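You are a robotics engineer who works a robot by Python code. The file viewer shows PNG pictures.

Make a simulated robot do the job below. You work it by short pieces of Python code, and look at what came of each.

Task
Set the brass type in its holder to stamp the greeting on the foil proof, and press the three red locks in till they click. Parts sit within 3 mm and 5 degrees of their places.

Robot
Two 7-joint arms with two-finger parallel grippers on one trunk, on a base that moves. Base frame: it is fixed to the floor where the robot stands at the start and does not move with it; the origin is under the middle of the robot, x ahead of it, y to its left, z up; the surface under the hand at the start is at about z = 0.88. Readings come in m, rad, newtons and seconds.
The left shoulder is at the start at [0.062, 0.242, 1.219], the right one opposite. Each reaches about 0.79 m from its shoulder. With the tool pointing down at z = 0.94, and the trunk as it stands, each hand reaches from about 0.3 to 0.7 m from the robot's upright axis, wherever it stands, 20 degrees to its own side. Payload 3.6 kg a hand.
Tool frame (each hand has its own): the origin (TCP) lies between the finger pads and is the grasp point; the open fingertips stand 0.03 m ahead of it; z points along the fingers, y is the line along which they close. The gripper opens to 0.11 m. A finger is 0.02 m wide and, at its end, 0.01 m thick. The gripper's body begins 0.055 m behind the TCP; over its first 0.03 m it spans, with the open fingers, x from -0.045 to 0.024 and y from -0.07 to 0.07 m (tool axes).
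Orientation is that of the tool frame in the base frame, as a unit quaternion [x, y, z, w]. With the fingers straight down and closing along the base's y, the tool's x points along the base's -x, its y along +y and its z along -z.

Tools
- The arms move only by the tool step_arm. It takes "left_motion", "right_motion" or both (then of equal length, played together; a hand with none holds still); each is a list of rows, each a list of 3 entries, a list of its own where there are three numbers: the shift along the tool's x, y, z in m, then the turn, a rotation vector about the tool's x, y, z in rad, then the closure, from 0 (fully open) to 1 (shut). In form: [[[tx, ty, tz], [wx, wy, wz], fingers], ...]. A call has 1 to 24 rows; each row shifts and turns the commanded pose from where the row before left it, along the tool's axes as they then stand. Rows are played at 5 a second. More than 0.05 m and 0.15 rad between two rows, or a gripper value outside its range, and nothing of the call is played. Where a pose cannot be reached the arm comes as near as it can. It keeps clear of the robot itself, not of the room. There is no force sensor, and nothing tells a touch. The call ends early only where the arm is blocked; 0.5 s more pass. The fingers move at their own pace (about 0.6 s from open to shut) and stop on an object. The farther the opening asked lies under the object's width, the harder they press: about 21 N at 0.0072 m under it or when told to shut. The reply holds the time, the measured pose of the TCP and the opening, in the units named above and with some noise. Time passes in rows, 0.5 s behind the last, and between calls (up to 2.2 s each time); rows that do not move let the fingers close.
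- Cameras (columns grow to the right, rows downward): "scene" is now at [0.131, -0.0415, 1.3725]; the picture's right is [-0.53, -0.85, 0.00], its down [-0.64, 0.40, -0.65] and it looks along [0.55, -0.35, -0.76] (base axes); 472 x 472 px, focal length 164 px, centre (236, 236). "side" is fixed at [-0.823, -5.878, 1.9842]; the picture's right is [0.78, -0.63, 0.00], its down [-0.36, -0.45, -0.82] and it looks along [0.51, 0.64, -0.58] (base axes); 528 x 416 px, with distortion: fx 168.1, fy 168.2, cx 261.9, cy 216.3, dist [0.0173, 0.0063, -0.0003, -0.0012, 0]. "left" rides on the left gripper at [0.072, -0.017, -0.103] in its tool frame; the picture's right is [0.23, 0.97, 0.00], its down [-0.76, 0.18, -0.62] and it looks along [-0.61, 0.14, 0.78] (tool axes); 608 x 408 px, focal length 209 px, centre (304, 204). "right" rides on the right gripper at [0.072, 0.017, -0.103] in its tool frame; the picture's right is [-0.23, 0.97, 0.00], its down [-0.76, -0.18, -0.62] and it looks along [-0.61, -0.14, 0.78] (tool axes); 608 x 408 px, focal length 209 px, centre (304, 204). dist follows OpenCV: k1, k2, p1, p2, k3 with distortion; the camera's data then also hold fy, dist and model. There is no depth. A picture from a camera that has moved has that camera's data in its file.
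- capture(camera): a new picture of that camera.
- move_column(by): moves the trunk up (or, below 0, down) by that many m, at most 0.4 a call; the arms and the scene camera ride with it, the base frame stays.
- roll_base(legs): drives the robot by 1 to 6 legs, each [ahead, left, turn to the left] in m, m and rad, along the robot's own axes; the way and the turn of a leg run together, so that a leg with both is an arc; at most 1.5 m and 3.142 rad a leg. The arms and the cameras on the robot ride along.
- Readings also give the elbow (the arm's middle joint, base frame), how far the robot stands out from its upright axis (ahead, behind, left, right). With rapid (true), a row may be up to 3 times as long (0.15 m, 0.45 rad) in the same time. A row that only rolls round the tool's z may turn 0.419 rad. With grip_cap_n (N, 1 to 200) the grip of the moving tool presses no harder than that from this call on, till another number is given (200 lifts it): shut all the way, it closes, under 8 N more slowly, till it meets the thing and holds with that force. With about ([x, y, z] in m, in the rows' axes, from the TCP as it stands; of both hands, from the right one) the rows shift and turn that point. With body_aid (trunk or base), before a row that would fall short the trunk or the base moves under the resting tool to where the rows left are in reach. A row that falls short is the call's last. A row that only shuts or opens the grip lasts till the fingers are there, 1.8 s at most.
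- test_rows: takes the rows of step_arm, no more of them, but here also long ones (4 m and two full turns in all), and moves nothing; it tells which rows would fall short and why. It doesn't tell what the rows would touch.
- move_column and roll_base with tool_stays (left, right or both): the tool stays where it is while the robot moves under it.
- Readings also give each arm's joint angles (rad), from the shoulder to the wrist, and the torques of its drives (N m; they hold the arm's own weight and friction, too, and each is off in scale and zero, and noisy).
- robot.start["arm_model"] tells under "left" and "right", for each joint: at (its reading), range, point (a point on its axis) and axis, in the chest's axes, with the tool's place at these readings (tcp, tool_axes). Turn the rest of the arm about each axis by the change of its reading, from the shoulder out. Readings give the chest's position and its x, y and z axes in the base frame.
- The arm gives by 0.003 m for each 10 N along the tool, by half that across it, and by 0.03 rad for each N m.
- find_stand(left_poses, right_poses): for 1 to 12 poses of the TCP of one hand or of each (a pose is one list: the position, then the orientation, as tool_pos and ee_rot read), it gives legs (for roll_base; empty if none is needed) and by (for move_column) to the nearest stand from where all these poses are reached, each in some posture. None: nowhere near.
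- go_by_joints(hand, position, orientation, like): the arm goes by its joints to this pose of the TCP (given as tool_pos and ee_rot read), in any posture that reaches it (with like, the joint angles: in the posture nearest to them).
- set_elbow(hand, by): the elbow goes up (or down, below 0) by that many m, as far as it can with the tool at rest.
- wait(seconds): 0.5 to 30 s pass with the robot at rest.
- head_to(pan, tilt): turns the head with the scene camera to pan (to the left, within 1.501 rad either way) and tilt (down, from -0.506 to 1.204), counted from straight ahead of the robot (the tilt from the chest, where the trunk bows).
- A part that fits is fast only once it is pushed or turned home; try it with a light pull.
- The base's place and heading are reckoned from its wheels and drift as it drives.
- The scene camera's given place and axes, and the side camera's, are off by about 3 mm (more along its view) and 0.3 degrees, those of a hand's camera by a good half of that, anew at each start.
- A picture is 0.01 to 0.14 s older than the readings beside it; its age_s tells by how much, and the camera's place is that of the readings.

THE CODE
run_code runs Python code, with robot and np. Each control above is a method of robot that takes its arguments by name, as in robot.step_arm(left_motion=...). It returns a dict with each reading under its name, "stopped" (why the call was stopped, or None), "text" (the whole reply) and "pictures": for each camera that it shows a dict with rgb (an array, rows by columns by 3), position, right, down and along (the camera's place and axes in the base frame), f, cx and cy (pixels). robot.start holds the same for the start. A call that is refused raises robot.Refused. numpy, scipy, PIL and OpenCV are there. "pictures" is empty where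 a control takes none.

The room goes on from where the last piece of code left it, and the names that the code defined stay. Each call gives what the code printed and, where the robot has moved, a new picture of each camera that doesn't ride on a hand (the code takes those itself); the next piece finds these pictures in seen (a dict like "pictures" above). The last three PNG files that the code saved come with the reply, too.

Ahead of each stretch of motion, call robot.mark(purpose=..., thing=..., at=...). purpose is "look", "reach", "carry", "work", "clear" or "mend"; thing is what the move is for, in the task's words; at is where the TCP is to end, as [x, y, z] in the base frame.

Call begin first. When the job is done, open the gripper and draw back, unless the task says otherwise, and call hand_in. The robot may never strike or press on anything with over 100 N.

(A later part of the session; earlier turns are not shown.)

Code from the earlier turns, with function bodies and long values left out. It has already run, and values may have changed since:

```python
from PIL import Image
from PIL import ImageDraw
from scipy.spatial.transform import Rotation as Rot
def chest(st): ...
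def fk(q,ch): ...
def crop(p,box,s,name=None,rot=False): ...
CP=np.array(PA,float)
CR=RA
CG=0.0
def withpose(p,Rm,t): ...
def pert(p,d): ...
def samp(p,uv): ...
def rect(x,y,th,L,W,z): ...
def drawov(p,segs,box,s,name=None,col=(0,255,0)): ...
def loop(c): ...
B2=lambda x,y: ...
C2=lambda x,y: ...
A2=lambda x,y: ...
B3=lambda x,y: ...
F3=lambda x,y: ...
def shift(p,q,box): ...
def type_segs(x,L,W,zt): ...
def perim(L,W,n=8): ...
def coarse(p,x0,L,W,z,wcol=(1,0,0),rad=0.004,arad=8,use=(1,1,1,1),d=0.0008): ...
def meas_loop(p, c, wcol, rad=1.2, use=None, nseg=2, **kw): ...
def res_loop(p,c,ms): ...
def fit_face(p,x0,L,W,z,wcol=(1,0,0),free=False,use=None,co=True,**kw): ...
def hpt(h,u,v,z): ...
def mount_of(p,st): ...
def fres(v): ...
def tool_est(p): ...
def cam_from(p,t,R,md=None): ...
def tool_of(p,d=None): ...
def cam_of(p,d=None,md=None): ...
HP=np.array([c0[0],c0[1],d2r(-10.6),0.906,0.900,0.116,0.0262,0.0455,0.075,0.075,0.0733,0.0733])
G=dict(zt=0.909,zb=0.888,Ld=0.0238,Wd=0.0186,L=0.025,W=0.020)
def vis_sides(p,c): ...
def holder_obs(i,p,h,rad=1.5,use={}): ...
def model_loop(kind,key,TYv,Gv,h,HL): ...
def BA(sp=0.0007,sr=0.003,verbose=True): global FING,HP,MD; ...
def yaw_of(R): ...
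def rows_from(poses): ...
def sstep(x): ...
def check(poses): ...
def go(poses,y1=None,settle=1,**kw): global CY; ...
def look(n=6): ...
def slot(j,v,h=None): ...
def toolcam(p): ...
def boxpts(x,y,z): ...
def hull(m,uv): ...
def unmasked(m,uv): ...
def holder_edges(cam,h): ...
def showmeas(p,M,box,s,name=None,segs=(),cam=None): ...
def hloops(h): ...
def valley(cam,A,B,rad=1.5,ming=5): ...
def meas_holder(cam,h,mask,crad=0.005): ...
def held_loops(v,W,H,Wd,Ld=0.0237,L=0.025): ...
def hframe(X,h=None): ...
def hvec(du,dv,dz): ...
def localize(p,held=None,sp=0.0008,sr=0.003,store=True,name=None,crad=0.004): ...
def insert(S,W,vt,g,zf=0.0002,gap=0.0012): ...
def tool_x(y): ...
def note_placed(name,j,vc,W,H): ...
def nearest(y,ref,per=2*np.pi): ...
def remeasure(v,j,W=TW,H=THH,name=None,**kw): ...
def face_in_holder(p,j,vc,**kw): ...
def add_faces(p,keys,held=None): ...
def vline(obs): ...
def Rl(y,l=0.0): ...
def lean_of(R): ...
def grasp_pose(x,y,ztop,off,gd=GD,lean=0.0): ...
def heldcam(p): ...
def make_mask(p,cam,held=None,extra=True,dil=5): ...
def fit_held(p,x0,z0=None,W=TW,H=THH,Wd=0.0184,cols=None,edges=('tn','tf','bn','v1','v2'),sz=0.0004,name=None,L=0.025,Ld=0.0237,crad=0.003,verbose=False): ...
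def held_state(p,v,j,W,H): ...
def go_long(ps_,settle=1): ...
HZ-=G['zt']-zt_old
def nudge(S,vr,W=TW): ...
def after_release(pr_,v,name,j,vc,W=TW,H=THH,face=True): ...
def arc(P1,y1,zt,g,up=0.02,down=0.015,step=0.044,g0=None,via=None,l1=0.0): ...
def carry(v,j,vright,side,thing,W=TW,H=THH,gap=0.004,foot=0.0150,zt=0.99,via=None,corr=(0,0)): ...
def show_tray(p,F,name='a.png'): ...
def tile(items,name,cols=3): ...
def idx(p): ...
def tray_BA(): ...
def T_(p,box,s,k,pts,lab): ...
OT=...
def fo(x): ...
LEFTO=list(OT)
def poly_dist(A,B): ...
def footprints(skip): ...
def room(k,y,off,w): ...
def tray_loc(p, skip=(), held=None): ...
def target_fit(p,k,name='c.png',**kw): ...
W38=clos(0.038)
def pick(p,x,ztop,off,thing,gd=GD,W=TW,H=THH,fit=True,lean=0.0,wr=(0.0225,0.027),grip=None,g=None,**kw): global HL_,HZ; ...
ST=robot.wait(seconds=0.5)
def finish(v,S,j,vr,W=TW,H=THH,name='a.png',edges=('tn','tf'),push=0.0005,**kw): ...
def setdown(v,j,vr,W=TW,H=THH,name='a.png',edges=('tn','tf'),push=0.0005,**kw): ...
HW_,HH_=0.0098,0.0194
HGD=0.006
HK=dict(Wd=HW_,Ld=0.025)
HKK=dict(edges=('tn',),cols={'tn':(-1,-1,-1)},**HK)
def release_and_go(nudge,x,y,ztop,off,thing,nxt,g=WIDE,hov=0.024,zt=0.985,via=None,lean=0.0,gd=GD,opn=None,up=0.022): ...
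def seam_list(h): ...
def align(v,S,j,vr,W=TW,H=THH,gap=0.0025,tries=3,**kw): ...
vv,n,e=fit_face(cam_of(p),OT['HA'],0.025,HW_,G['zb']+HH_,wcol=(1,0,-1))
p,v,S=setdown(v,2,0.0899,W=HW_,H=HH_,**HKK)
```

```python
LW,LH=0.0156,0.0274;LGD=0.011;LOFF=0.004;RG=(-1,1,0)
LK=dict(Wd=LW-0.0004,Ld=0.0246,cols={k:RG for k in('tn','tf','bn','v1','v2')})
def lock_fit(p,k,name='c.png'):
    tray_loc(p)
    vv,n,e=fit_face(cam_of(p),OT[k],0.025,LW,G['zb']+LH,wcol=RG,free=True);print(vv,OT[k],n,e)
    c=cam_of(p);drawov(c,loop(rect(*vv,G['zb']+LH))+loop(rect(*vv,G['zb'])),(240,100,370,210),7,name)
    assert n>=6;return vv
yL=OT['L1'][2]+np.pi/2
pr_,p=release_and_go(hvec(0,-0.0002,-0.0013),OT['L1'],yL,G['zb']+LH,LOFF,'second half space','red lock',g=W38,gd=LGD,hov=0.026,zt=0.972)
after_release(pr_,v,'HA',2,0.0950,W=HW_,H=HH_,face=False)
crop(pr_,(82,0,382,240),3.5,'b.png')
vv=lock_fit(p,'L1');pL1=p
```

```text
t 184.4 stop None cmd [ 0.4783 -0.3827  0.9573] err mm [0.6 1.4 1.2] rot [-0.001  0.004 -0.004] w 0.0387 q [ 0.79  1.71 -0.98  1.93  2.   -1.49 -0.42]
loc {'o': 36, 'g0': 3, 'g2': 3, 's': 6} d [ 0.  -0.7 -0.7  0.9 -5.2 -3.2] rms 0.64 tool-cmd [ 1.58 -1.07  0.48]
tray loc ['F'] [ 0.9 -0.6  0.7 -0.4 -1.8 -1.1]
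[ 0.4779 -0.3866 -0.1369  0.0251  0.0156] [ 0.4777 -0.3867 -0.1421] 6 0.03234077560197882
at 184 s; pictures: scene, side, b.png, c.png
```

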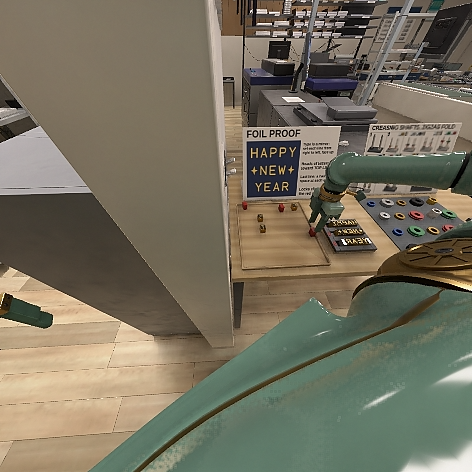

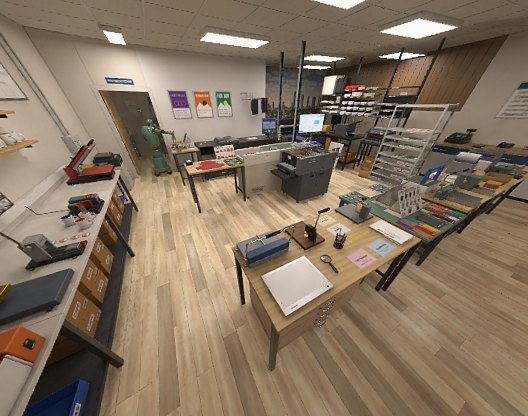

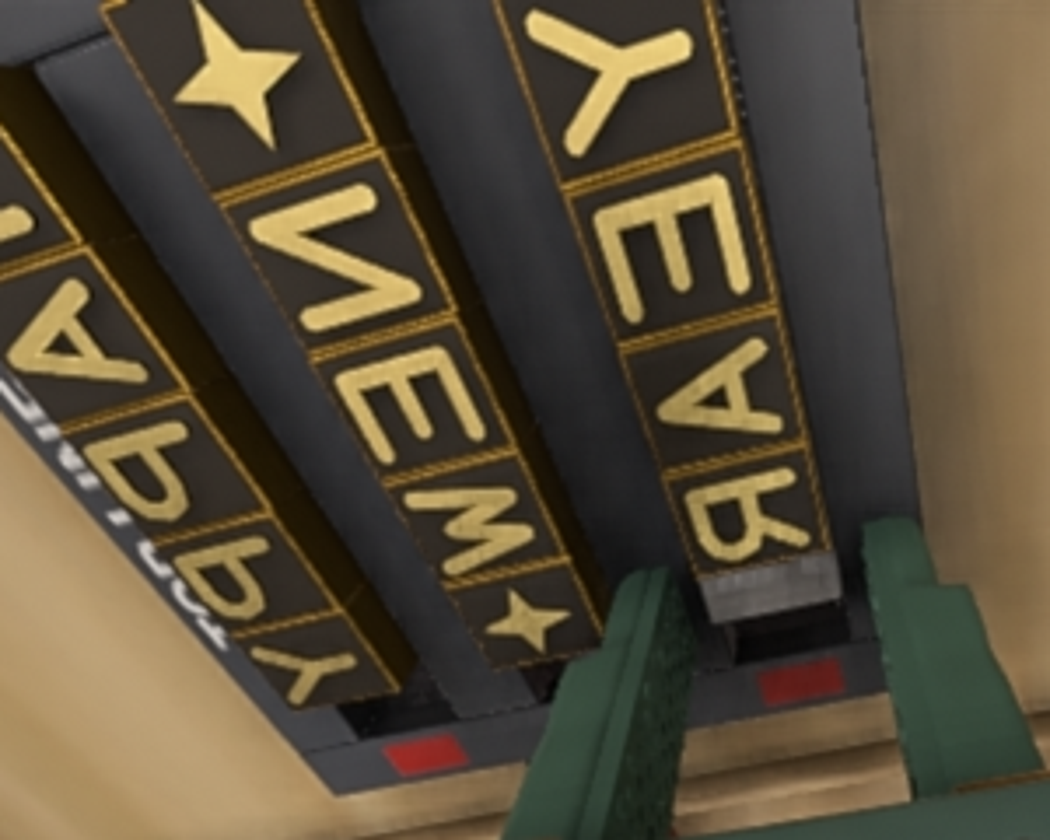

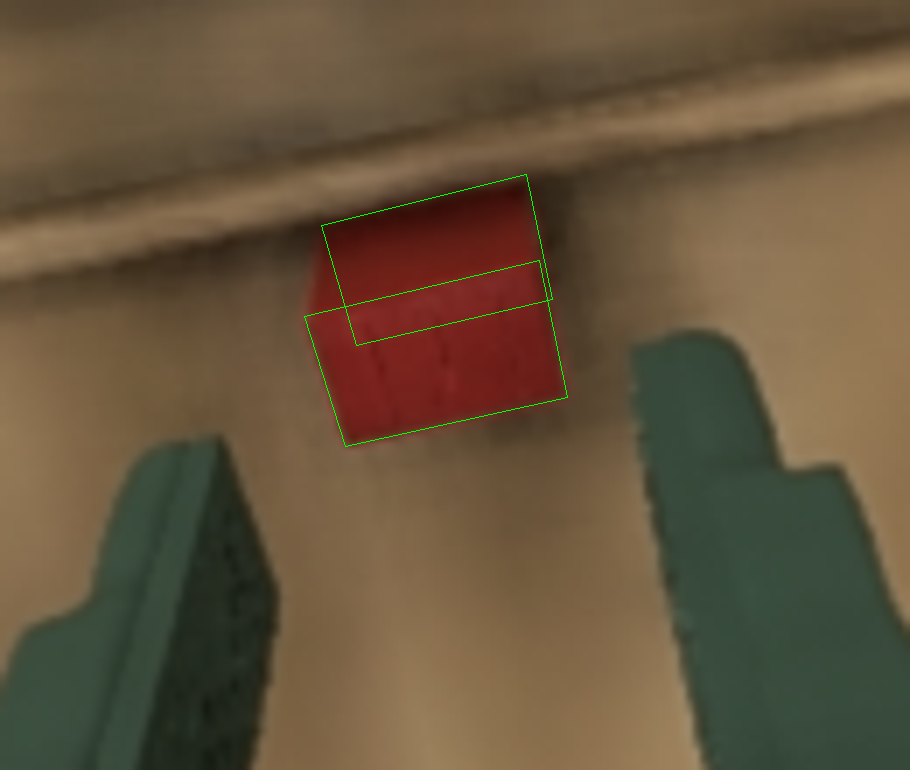

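```python
q,v=pick(p,vv,G['zb']+LH,LOFF,'red lock',gd=LGD,W=LW,H=LH,name='b.png',**LK);LEFTO.remove('L1')
assert 0.002<v[0]<0.007
p=carry(v,0,0.0999,1,'red lock',W=LW,H=LH,gap=0.0035,zt=0.98)
v=fit_held(p,v[0],W=LW,H=LH,crad=0.0006,name='a.png',**LK);S=held_state(p,v,0,LW,LH)
showmeas(p,p['M'].values(),(200,0,570,260),3.2,'c.png',sum([loop(c) for k,c in hloops(HP).items() if k[0] in 'go'],[]),cam_of(p))
print([face_in_holder(p,0,x).tolist() for x in (0.05,0.07,0.09)])
```

```text
t 186.3 stop None cmd [ 0.4775 -0.3839  0.9295] err mm [0.7 0.9 1.8] rot [-0.001  0.004  0.004] w 0.0244 q [ 0.76  1.68 -1.02  1.91  1.93 -1.41 -0.46]
held mm [ 2.85  0.04 17.49] deg [-1.2  0.1] tf0.2 tf0.0 bn-0.0 bn-0.2 v10.1 v2-0.1
t 187.8 stop None cmd [ 0.4936 -0.4577  0.9532] err mm [ 2.9 -0.3  2.6] rot [ 0.001 -0.004  0.004] w 0.0244 q [ 0.86  1.72 -1.1   1.68  2.06 -1.44 -0.68]
loc {'o': 31, 'g1': 3, 'f1': 3, 'g2': 4, 'f2': 3, 's': 6} d [ 0.8 -0.4 -0.2  1.3 -0.6 -2.9] rms 0.48 tool-cmd [ 2.88 -0.66  1.8 ]
held mm [ 3.15  0.02 17.46] deg [-1.1  0.1] tf0.1 tf0.0 bn-0.1 bn-0.2 v10.1 v2-0.1
  line 0 du 3.07 (foot 3.13); right side top 103.08 foot 103.74; over floor 16.82 mm; yaw -0.02 deg
[[0.06, 49.81, 0.01, 8.0, 0.53], [0.33, 69.73, -0.59, 8.0, 0.55], [0.2, 89.62, 0.06, 6.0, 0.44]]
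at 188 s; pictures: scene, side, b.png, a.png, c.png
```

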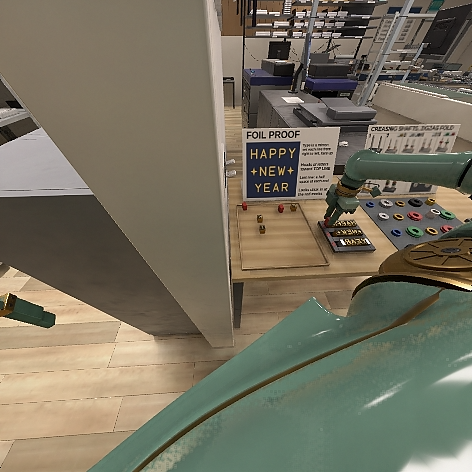

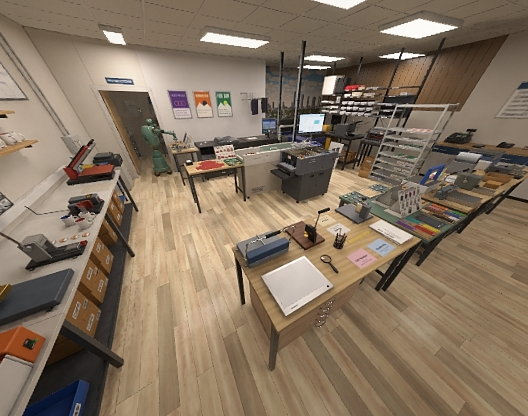

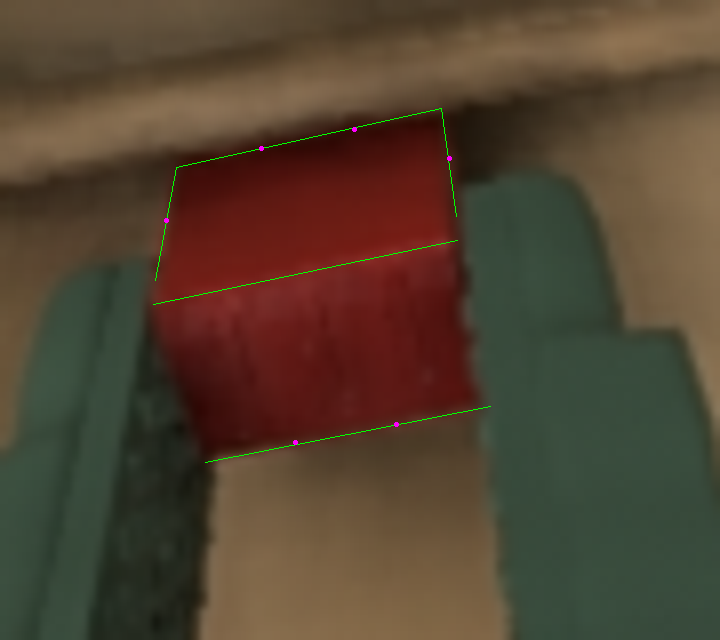

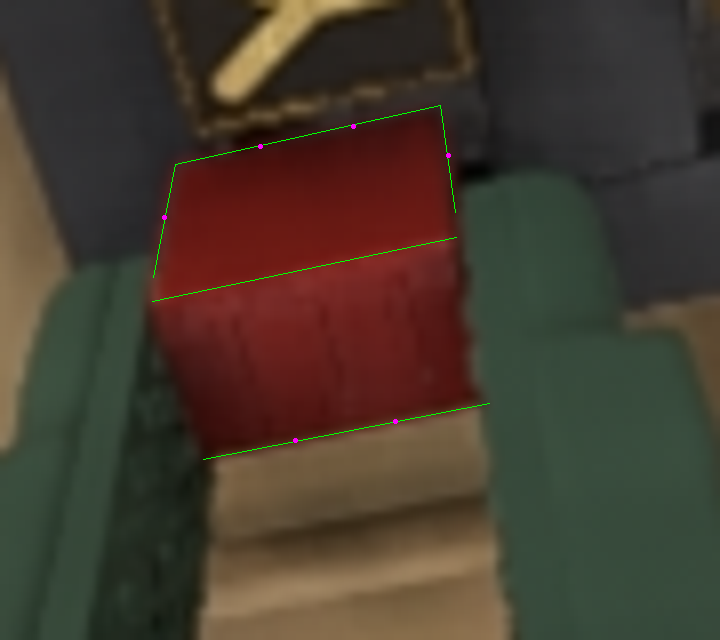

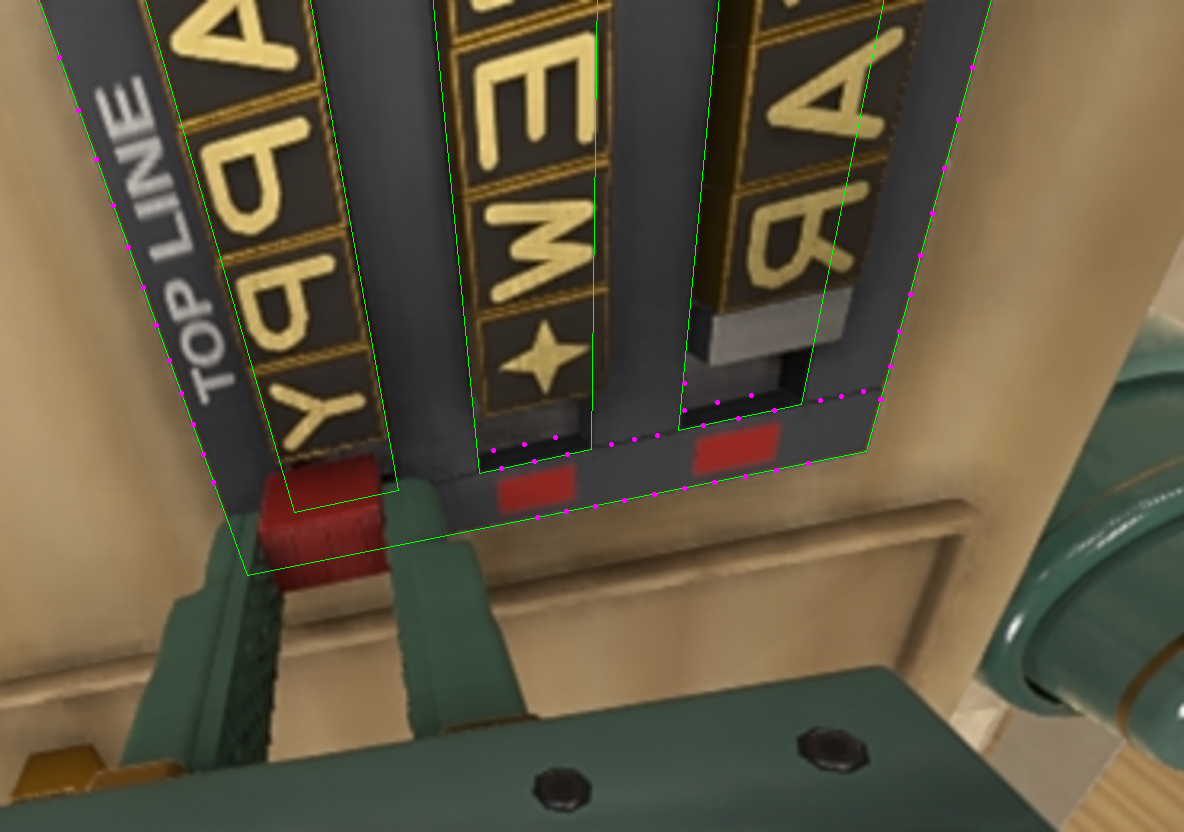

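```python
LKK=dict(LK,edges=('tf','v1','v2'))
VR=0.1005
def lock_align(v,S,j,tries=4):
    p=None
    for k in range(tries):
        r=(S['vb']+S['vt'])/2-LW/2
        if abs(S['du'])<0.00045 and -0.0008<r-VR<0.0005 and S['zb']<0.0155: break
        go([(CP+hvec(-0.85*S['du'],(VR-r)*(1.0 if k==0 else 0.85),min(0,0.0132-S['zb'])),Rot.from_euler('z',-S['dyaw'])*CR,CG)],settle=1,quiet=True)
        p,v,S=remeasure(v,j,LW,LH,name='a.png',**LKK)
    return p,v,S
v_=fit_held(p,v[0],W=LW,H=LH,crad=0.0006,**LKK);S=held_state(p,v_,0,LW,LH)
robot.mark(purpose='carry',thing='red lock',at=list(CP+hvec(-S['du'],VR-S['vt']+LW/2,-S['zb'])))
p,v,S=lock_align(v_,S,0)
crop(p,(240,80,370,210),7,'b.png')
```

```text
held mm [ 3.16  0.09 17.42] deg [0. 0.] tf0.1 tf-0.1 v10.0 v2-0.0
  line 0 du 3.00 (foot 3.06); right side top 103.07 foot 103.20; over floor 16.86 mm; yaw 0.03 deg
loc {'o': 30, 'g1': 3, 'f1': 3, 'g2': 3, 'f2': 3, 's': 6} d [ 0.5 -0.6  1.   1.7 -0.6 -2.2] rms 0.37 tool-cmd [ 2.06 -0.7   2.04]
held mm [ 3.2   0.17 17.4 ] deg [0.  0.1] tf0.0 tf-0.0 v10.1 v2-0.1
  line 0 du -0.40 (foot -0.33); right side top 100.20 foot 100.30; over floor 13.46 mm; yaw 0.04 deg
at 188 s; pictures: scene, side, a.png, b.png
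```

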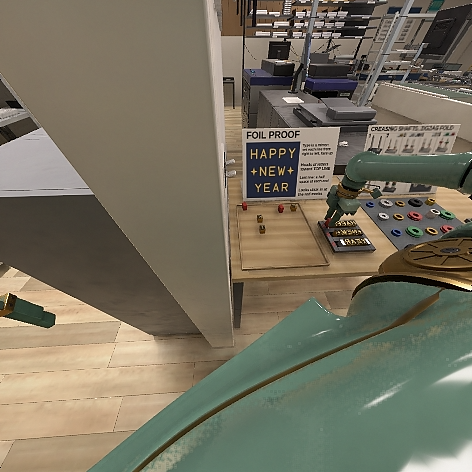

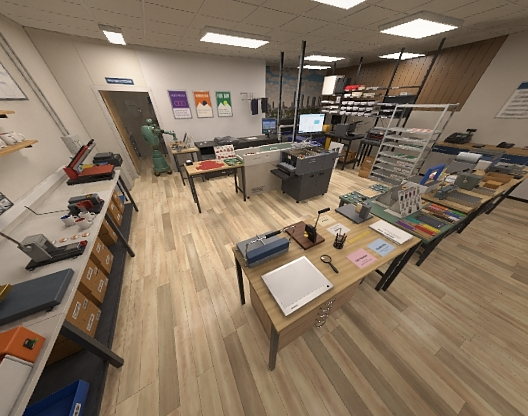

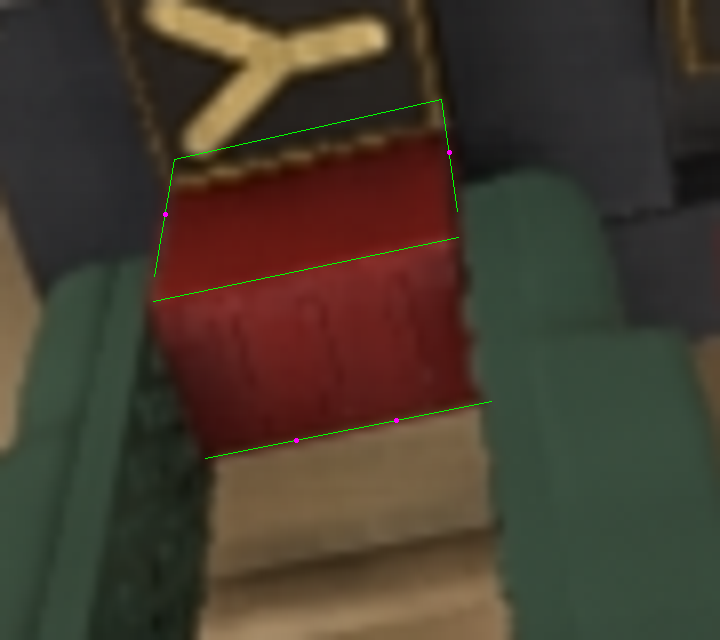

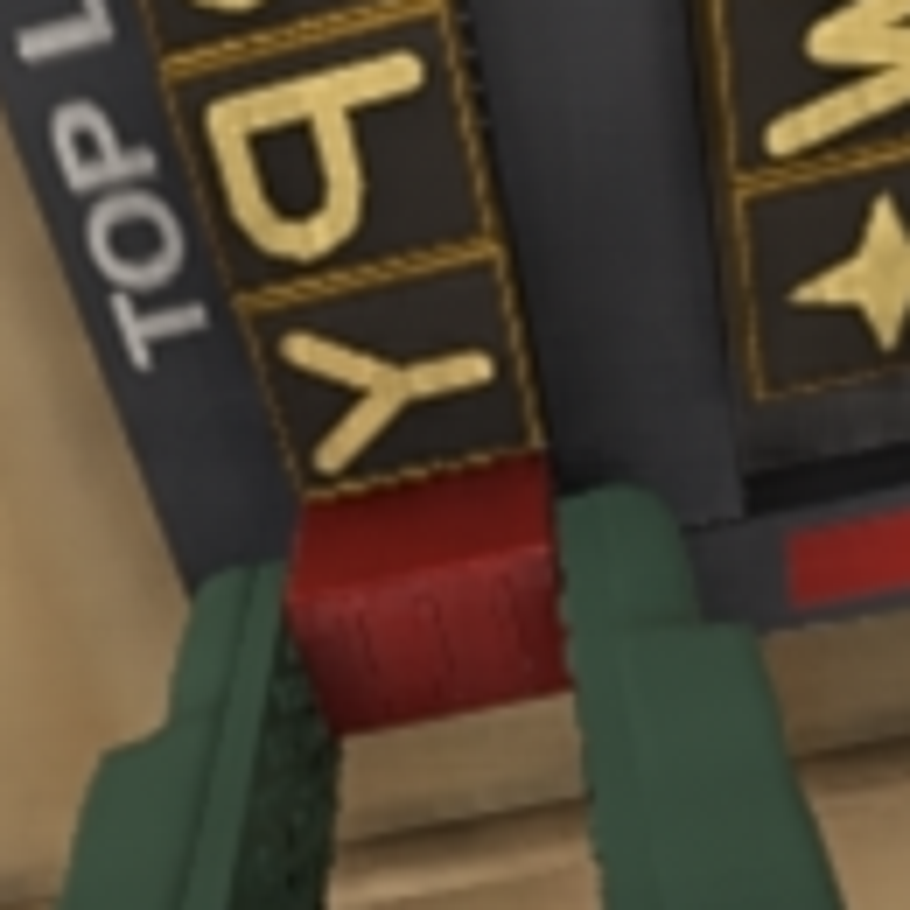

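```python
def wrench():
    st=ST;q=np.array(st['right_joint angles']);p_,Rm,pts,axs=fk(q,chest(st));return np.r_[np.cross(axs,p_-pts).T,axs.T],np.array(st['right_joint torques'])
J0,T0=wrench()
def force():
    J,T=wrench();return np.round(np.linalg.lstsq(J[:3].T,T-T0,rcond=None)[0],1)
robot.mark(purpose='work',thing='red lock',at=list(CP-[0,0,S['zb']]))
P=CP+hvec(-0.7*S['du'],0.0001,0)
go([(P-[0,0,0.003],CR,CG),(P-[0,0,S['zb']-0.006],CR,CG)],settle=1)
p,v,S=remeasure(v,0,LW,LH,**LKK);print(force(),ST['right_joint torques'])
if S['zb']<0.0085:
    go([(CP-[0,0,0.003],CR,CG),(CP-[0,0,0.006],CR,CG)],settle=1)
    p,v,S=remeasure(v,0,LW,LH,name='a.png',**LKK);print(force(),ST['right_joint torques'])
crop(p,(240,80,370,210),7,'b.png')
```

```text
t 189.1 stop None cmd [ 0.4909 -0.4598  0.9421] err mm [3.  0.4 1.2] rot [ 0.001 -0.004  0.004] w 0.0244 q [ 0.85  1.72 -1.13  1.68  2.04 -1.38 -0.7 ]
loc {'o': 30, 'g1': 2, 'f1': 3, 'g2': 3, 'f2': 3, 's': 6} d [-0.8 -0.2 -0.1  1.9 -2.7 -2.3] rms 0.35 tool-cmd [ 1.49 -0.73  1.18]
held mm [ 2.75  0.18 17.35] deg [0.1 0.1] tf0.0 tf-0.1 v10.1 v2-0.2
  line 0 du -0.64 (foot -0.55); right side top 100.62 foot 100.70; over floor 5.19 mm; yaw 0.01 deg
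[-4.6  0.8  3.3] [5.21, 14.39, 9.37, -0.04, -0.05, 0.0, -0.08]
t 189.8 stop None cmd [ 0.4909 -0.4598  0.9361] err mm [2.8 0.1 3.5] rot [-0.    -0.003  0.004] w 0.0244 q [ 0.84  1.71 -1.13  1.67  2.03 -1.37 -0.7 ]
loc {'o': 32, 'g1': 2, 'f1': 3, 'g2': 3, 'f2': 3, 's': 6} d [-1.   0.  -0.3  2.4 -4.6 -1.8] rms 0.36 tool-cmd [ 1.66 -0.51  2.77]
held mm [ 2.18  0.23 17.31] deg [0.2 0.1] tf0.1 tf-0.2 v10.2 v2-0.3
  line 0 du -0.53 (foot -0.42); right side top 101.41 foot 101.45; over floor 0.82 mm; yaw -0.07 deg
[-4.6  1.4 -4.2] [3.74, 12.06, 6.94, 0.22, 0.3, -0.25, -0.07]
at 190 s; pictures: scene, side, a.png, b.png
```

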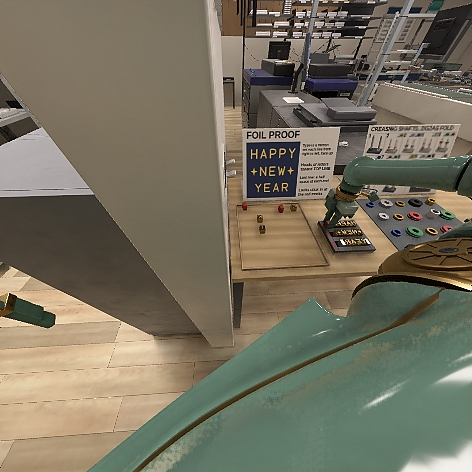

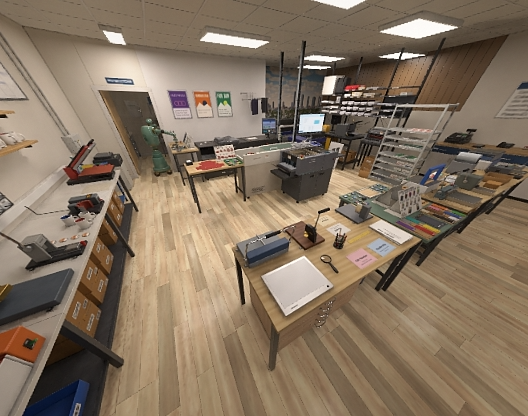

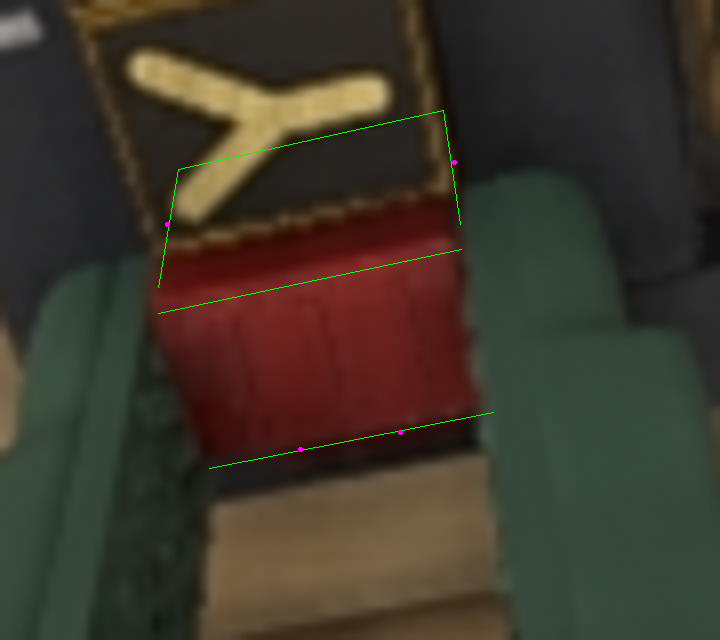

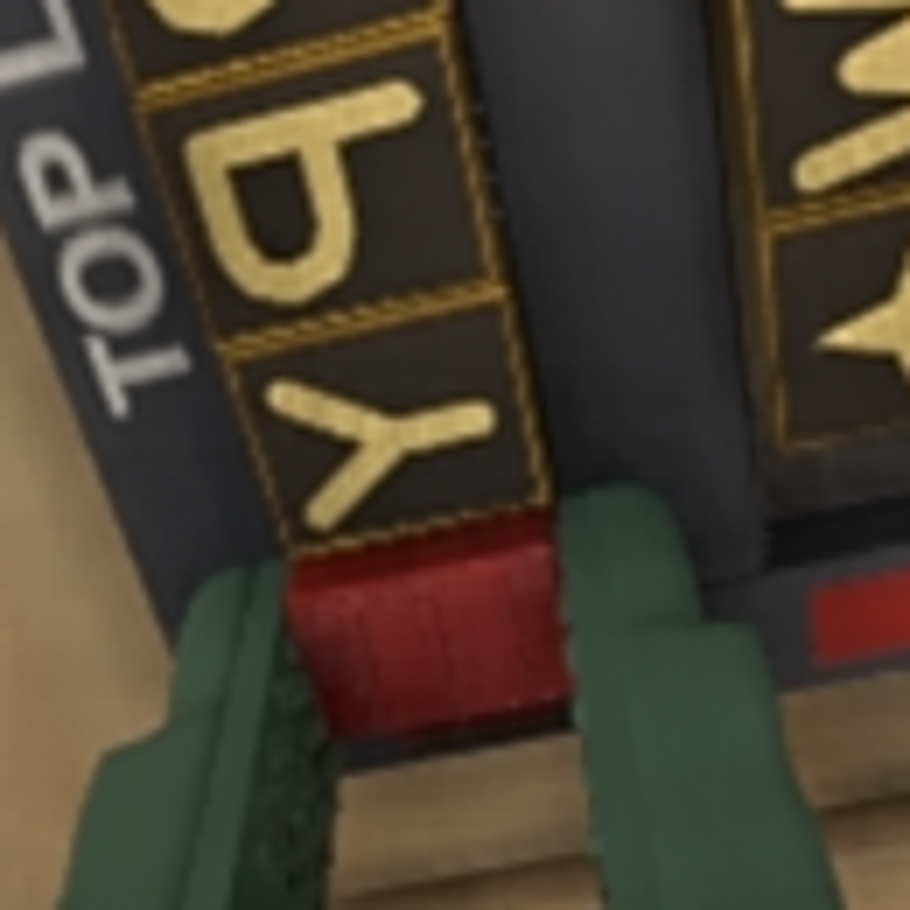

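```python
def lock_state(j,ref=None,name=None):
    p=look(8);localize(p,(0.003,HZ,LW,LH));t=hframe(tool_of(p)[0])
    print('  tool u %.2f v %.2f; z over rim %.2f; foot if no slip %.2f mm'%((t[0]-(1-j)*HP[7])*1e3,t[1]*1e3,(t[2]-HP[3])*1e3,(t[2]-HZ-LH-HP[4])*1e3),'F',force(),ST['right_joint torques'],'w',ST['right_grip_width'])
    if ref is not None:
        try: print('  lock top shift px',shift(ref,p,(287,160,316,176)))
        except Exception as e: print('  no match')
    if name: crop(p,(255,110,355,200),7,name)
    return p
p_in=p;Z_in=CP[2]
go([(CP-[0,0,0.002],CR,CG),(CP-[0,0,0.004],CR,CG),(CP-[0,0,0.006],CR,CG)],settle=1)
p=lock_state(0,p_in,'a.png')
```

```text
t 190.7 stop None cmd [ 0.4909 -0.4598  0.9301] err mm [2.7 0.2 9.4] rot [-0.002 -0.007  0.002] w 0.0244 q [ 0.84  1.71 -1.13  1.67  2.02 -1.36 -0.7 ]
loc {'o': 30, 'g1': 2, 'f1': 3, 'g2': 3, 'f2': 3, 's': 6} d [-0.5 -0.7 -0.8  1.7 -3.9 -0.6] rms 0.33 tool-cmd [ 1.71 -0.45  8.42]
  tool u -0.50 v 111.40; z over rim 34.60; foot if no slip 0.36 mm F [ -7.1   2.2 -18. ] [0.05, 8.35, 1.72, 1.28, 0.39, -0.43, -0.04] w 0.0244
  lock top shift px [ 0.0139 -0.2092]
at 191 s; pictures: scene, side, a.png
```

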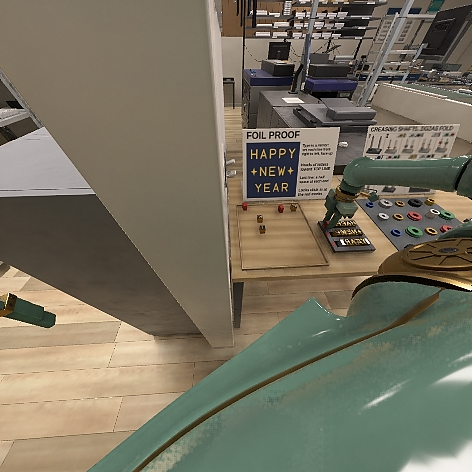

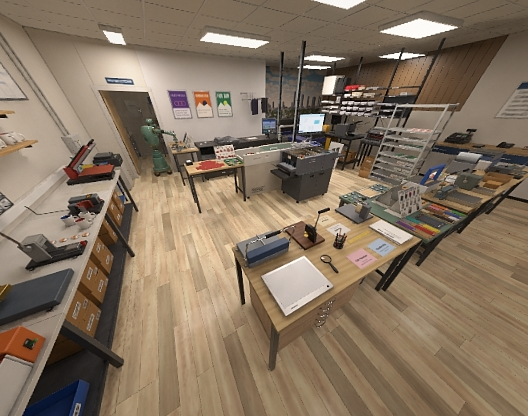

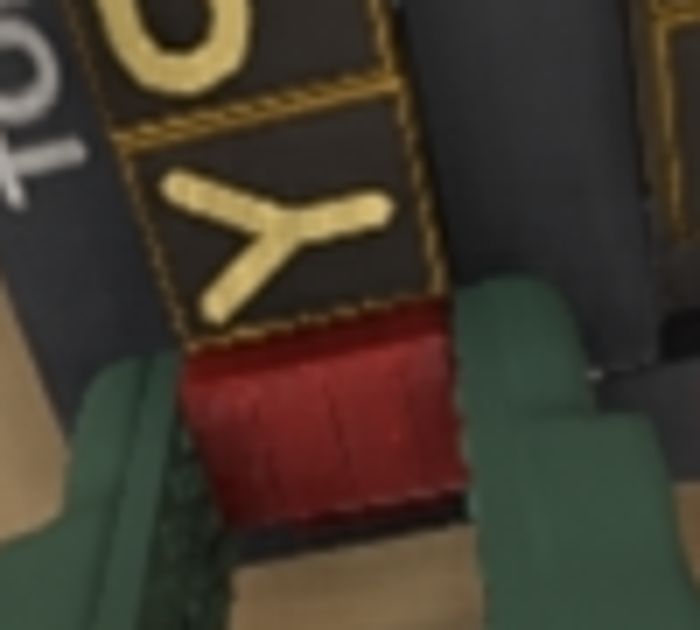

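```python
p_pr=p
robot.mark(purpose='work',thing='red lock',at=list(CP+[0,0,0.0125]))
go([(CP+[0,0,0.0065],CR,CG),(CP+[0,0,0.0065],CR,CG),(CP+[0,0,0.0095],CR,CG),(CP+[0,0,0.0125],CR,CG)],settle=1,grip_cap_n=3)
p=lock_state(0,p_pr,'a.png')
```

```text
t 192.1 stop None cmd [ 0.4909 -0.4598  0.9426] err mm [1.2 0.5 1.2] rot [-0.003 -0.003  0.002] w 0.0256 q [ 0.84  1.72 -1.12  1.69  2.04 -1.38 -0.69]
loc {'o': 29, 'g1': 3, 'f1': 3, 'g2': 3, 'f2': 3, 's': 6} d [-0.5 -0.3  0.3  2.8 -1.5 -1.7] rms 0.39 tool-cmd [ 0.83 -0.18  0.72]
  tool u -1.42 v 111.50; z over rim 39.40; foot if no slip 5.16 mm F [-5.3  0.5  1.7] [4.96, 14.03, 8.49, -0.24, 0.22, -0.58, -0.08] w 0.0256
  lock top shift px [-1.4834 -1.065 ]
at 192 s; pictures: scene, side, a.png
```

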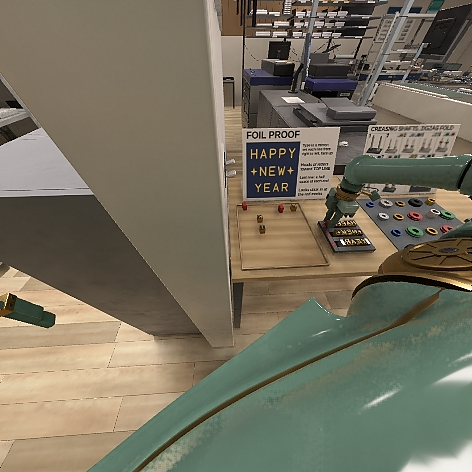

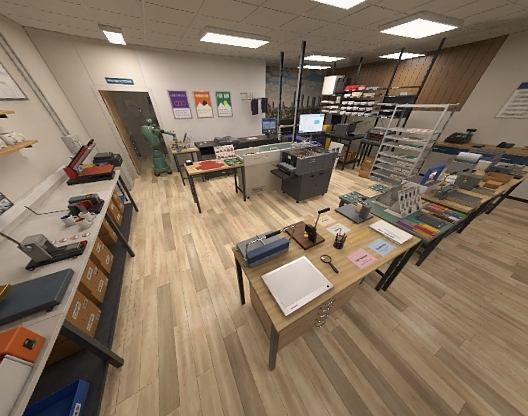

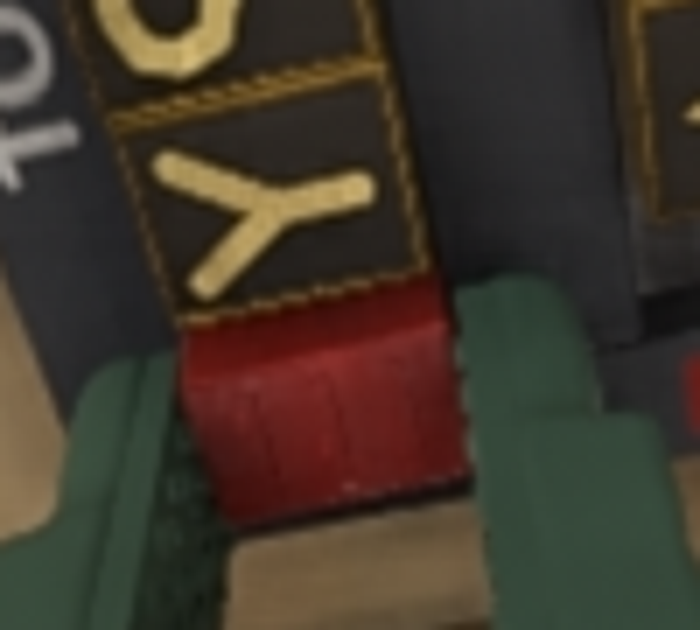

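```python
robot.mark(purpose='work',thing='red lock',at=list(CP+[0,0,-0.0125]))
U0=CP+hvec(0.0007,0,0)
go([(CP,CR,CG),(CP,CR,CG),(U0+[0,0,0.004],CR,CG),(U0+[0,0,0.0075],CR,CG)],settle=1,grip_cap_n=200)
p=lock_state(0,p_in,'a.png')
v=fit_held(p,0.0032,W=LW,H=LH,crad=0.0012,name='b.png',**LKK);S=held_state(p,v,0,LW,LH)
```

```text
t 193.4 stop None cmd [ 0.4916 -0.4599  0.9501] err mm [0.8 0.4 1.7] rot [-0.002 -0.004  0.002] w 0.0247 q [ 0.85  1.73 -1.1   1.69  2.05 -1.41 -0.69]
loc {'o': 29, 'g1': 3, 'f1': 3, 'g2': 3, 'f2': 3, 's': 6} d [-1.2 -0.3 -0.4  1.9 -0.3 -2.3] rms 0.33 tool-cmd [-0.58 -0.15  1.04]
  tool u -2.11 v 111.26; z over rim 47.22; foot if no slip 12.99 mm F [-1.6  0.1  3.8] [6.3, 14.42, 10.26, -0.82, -0.06, -0.06, -0.12] w 0.0247
  lock top shift px [-1.9519 -1.6719]
held mm [ 3.99 -0.14 17.5 ] deg [-0.1 -0.1] tf-0.1 tf0.1 v1-0.1 v20.2
  line 0 du -1.87 (foot -1.82); right side top 99.52 foot 99.64; over floor 12.90 mm; yaw 0.09 deg
at 193 s; pictures: scene, side, a.png, b.png
```

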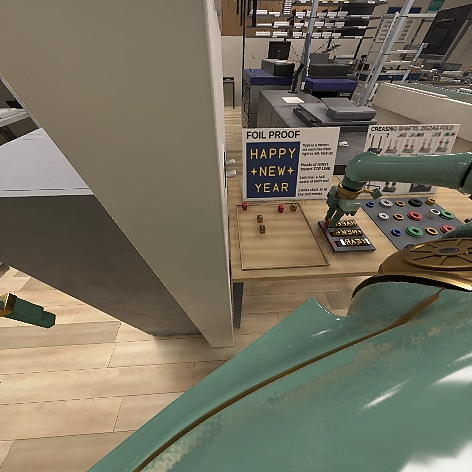

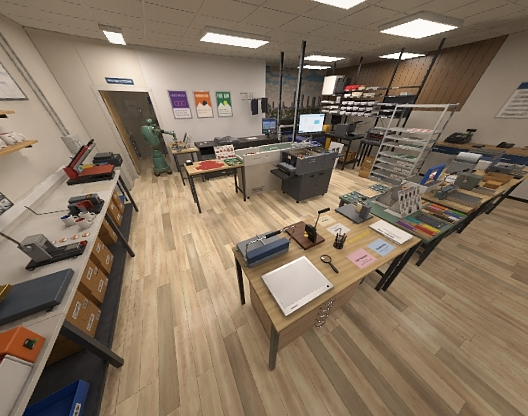

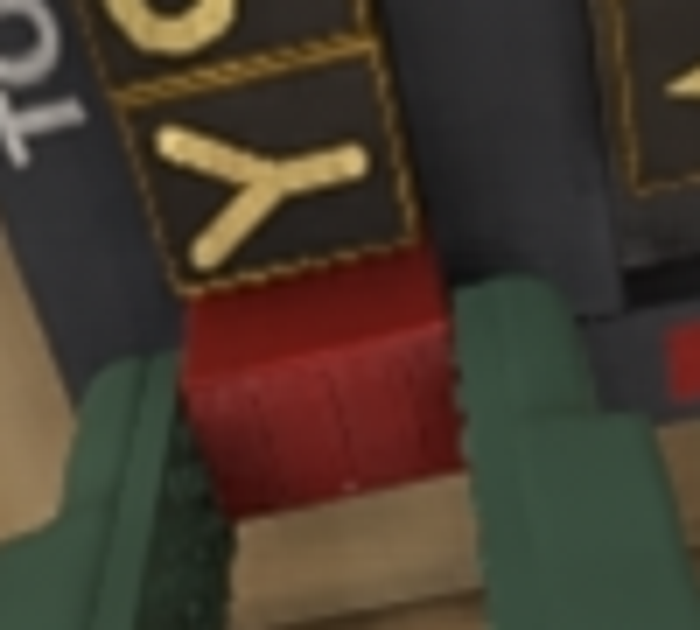

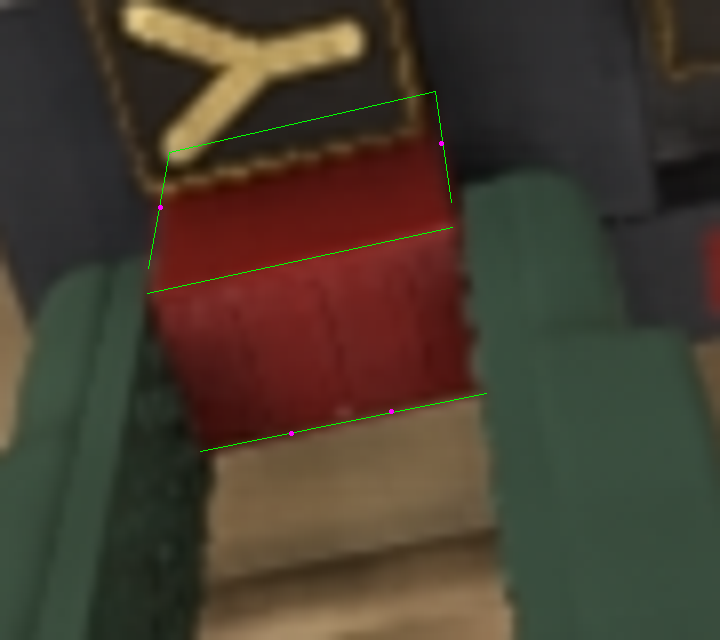

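```python
for k in range(3):
    if abs(S['du'])<0.0005: break
    go([(CP+hvec(-0.85*S['du'],0,0),CR,CG)],settle=1,quiet=True)
    p,v,S=remeasure(v,0,LW,LH,**LKK)
p_top=p
P=CP+hvec(-0.7*S['du'],0,0)
go([(P-[0,0,0.003],CR,CG),(P-[0,0,0.007],CR,CG)],settle=1);p=lock_state(0,p_top)
assert tool_of(p)[0][2]-HP[3]<0.0425
go([(CP-[0,0,0.003],CR,CG),(CP-[0,0,0.006],CR,CG),(CP-[0,0,0.009],CR,CG),(CP-[0,0,0.012],CR,CG)],settle=1);p=lock_state(0,p_top,'a.png');p_pr2=p
```

```text
loc {'o': 29, 'g1': 3, 'f1': 3, 'g2': 3, 'f2': 3, 's': 6} d [-0.7 -0.4 -0.1  2.5 -1.1 -2. ] rms 0.37 tool-cmd [-0.6  -0.62  1.12]
held mm [ 4.04 -0.03 17.45] deg [-0. -0.] tf-0.0 tf0.1 v1-0.0 v20.0
  line 0 du -0.33 (foot -0.28); right side top 98.99 foot 99.07; over floor 13.03 mm; yaw 0.04 deg
t 194.9 stop None cmd [ 0.4934 -0.4602  0.9431] err mm [0.4 2.1 0.2] rot [0.002 0.004 0.002] w 0.0247 q [ 0.84  1.71 -1.11  1.67  2.04 -1.4  -0.7 ]
loc {'o': 30, 'g1': 2, 'f1': 3, 'g2': 3, 'f2': 3, 's': 6} d [-1.1 -1.2  0.1  0.5 -1.5 -0.8] rms 0.31 tool-cmd [-0.55  0.42  0.68]
  tool u -0.37 v 111.82; z over rim 39.86; foot if no slip 5.62 mm F [ 2.3 -0.8  1. ] [6.23, 13.75, 10.69, -1.38, -0.42, 0.54, -0.11] w 0.0247
  lock top shift px [0.2121 0.7131]
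t 195.9 stop None cmd [ 0.4934 -0.4602  0.9311] err mm [-0.1  0.8  7.9] rot [-0.003 -0.003  0.   ] w 0.0244 q [ 0.83  1.71 -1.12  1.67  2.03 -1.38 -0.7 ]
loc {'o': 32, 'g1': 2, 'f1': 3, 'g2': 3, 'f2': 3, 's': 6} d [ 0.1 -0.5  0.5  2.1 -4.  -0.3] rms 0.32 tool-cmd [-0.77  0.36  8.1 ]
  tool u -0.58 v 111.72; z over rim 35.28; foot if no slip 1.04 mm F [ -1.9   1.1 -14.1] [2.18, 9.4, 4.41, 0.25, 0.0, 0.36, -0.06] w 0.0244
  lock top shift px [0.8894 1.1902]
at 196 s; pictures: scene, side, a.png
```

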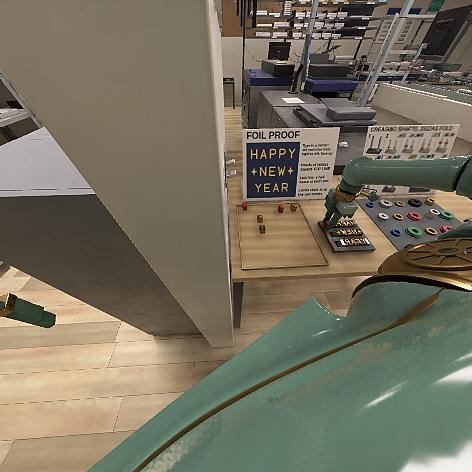

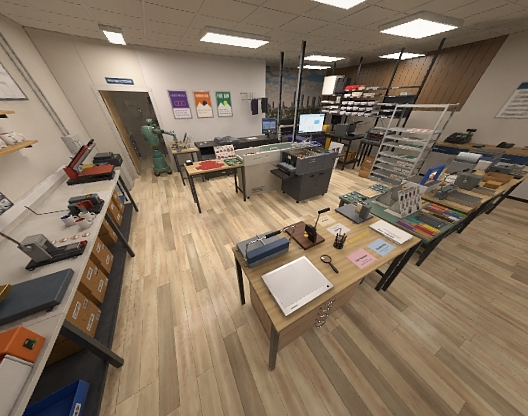

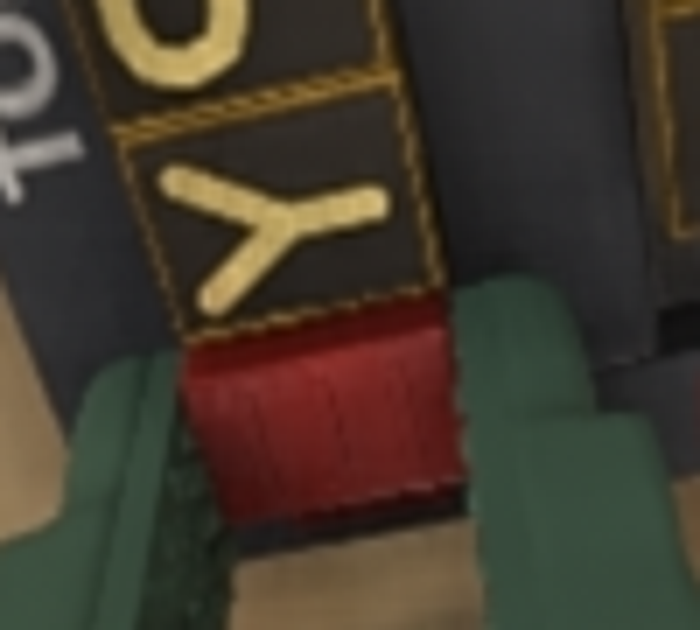

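```python
go([(CP-[0,0,0.003],CR,CG),(CP-[0,0,0.006],CR,CG)],settle=1);p=lock_state(0,p_pr2,'a.png');p_pr3=p
```

```text
t 196.6 stop None cmd [ 0.4934 -0.4602  0.9251] err mm [ 0.6  1.5 13.3] rot [-0.008 -0.009  0.002] w 0.0251 q [ 0.83  1.71 -1.12  1.67  2.02 -1.36 -0.7 ]
loc {'o': 33, 'g1': 2, 'f1': 3, 'g2': 3, 'f2': 3, 's': 6} d [-1.  -0.5 -0.   2.5 -4.  -1.3] rms 0.35 tool-cmd [-0.71  0.49 13.33]
  tool u -0.55 v 111.86; z over rim 34.52; foot if no slip 0.28 mm F [ -2.3   1.  -29. ] [-1.53, 5.5, -0.47, 0.7, 0.13, 0.3, -0.06] w 0.0251
  lock top shift px [-0.3702  0.6542]
at 197 s; pictures: scene, side, a.png
```

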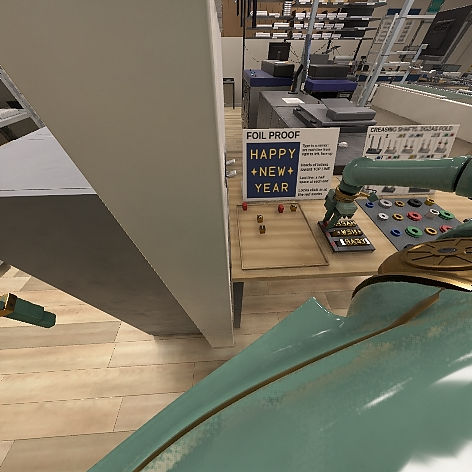

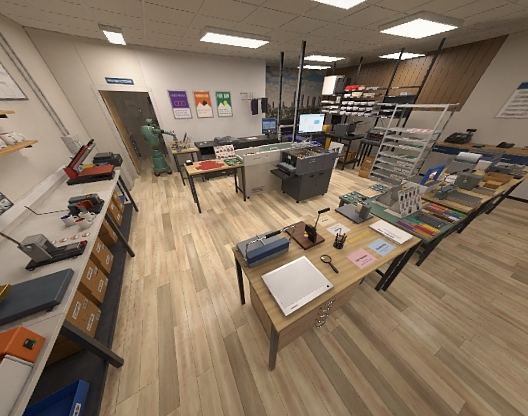

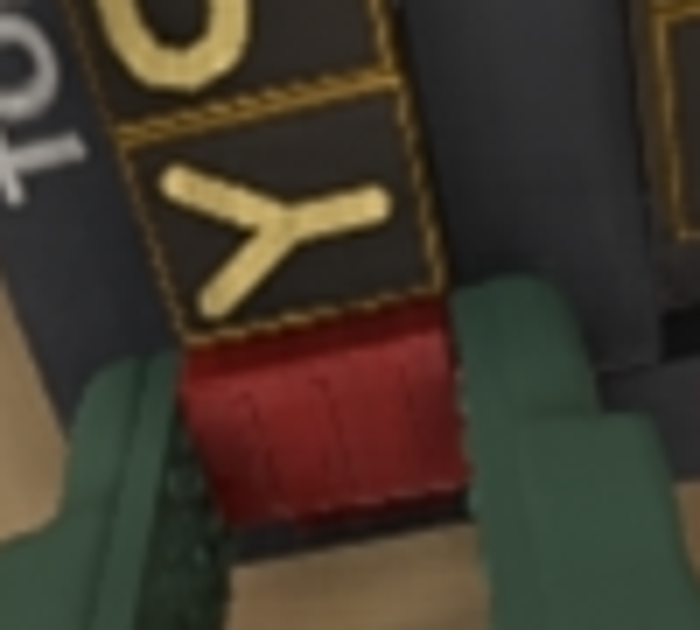

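```python
def lock_rise(p,name=None):
    # the lock's near top edge against the neighbour's face, in px along the picture's column
    u=np.arange(292,310);out=[]
    im=p['rgb'];R_=im[...,0];G_=im[...,1]
    vs=np.arange(140,185,0.1);pr=[]
    for uu in u:
        v0=vs-0.21*(uu-300);pr.append(samp(p,np.c_[np.full(len(vs),uu+0.5),v0]))
    pr=np.mean(pr,0);return vs,pr
def show_prof(ps,name):
    W_=900;im=Image.new('RGB',(W_,200*len(ps)),'white');d=ImageDraw.Draw(im)
    for k,p in enumerate(ps):
        vs,pr=lock_rise(p)
        for c,col in enumerate(['red','green','blue']): d.line([((x-140)*20,200*k+195-y*1.1) for x,y in zip(vs,pr[:,c])],fill=col)
        for x in range(140,185,5): d.line([((x-140)*20,200*k+190),((x-140)*20,200*k+199)],fill='black');d.text(((x-140)*20+2,200*k+185),str(x),fill='black')
    im.save(name)
go([(CP+hvec(0.0004,0,0.006),CR,CG),(CP+hvec(0.0008,0,0.0115),CR,CG)],settle=1);pa=lock_state(0,p_pr3)
go([(CP,CR,CG)]*2+[(CP+hvec(0.0002,0,0.002),CR,CG),(CP+hvec(0.0004,0,0.0045),CR,CG)],settle=1,grip_cap_n=1.5);pb=lock_state(0,pa,'a.png')
show_prof([p_pr3,pa,pb],'b.png')
```

```text
t 197.3 stop None cmd [ 0.4942 -0.4604  0.9366] err mm [0.  1.5 1.7] rot [-0.006 -0.002  0.002] w 0.0245 q [ 0.83  1.71 -1.12  1.67  2.02 -1.37 -0.7 ]
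loc {'o': 32, 'g1': 2, 'f1': 3, 'g2': 3, 'f2': 3, 's': 6} d [-1.1 -0.8 -0.2  2.3 -5.2 -1.1] rms 0.36 tool-cmd [-1.23  0.53  1.14]
  tool u -0.27 v 111.80; z over rim 33.83; foot if no slip -0.41 mm F [ 0.8 -0.2  3.7] [6.31, 14.45, 11.26, -0.99, -0.38, 0.66, -0.07] w 0.0245
  lock top shift px [0.7141 0.1356]
t 198.6 stop None cmd [ 0.4946 -0.4605  0.9411] err mm [ 0.5 -0.3 -0.6] rot [-0.004 -0.001  0.002] w 0.0256 q [ 0.83  1.71 -1.11  1.67  2.03 -1.39 -0.7 ]
loc {'o': 33, 'g1': 2, 'f1': 3, 'g2': 3, 'f2': 3, 's': 6} d [-0.8  0.1  0.3  3.1 -1.2 -1.5] rms 0.3 tool-cmd [-0.58 -0.45 -0.16]
  tool u 0.96 v 110.96; z over rim 37.02; foot if no slip 2.79 mm F [-0.2  0.1  4. ] [6.46, 14.5, 10.85, -0.76, -0.27, 0.64, -0.07] w 0.0256
  lock top shift px [-1.0638 -0.4213]
at 199 s; pictures: scene, side, a.png, b.png
```

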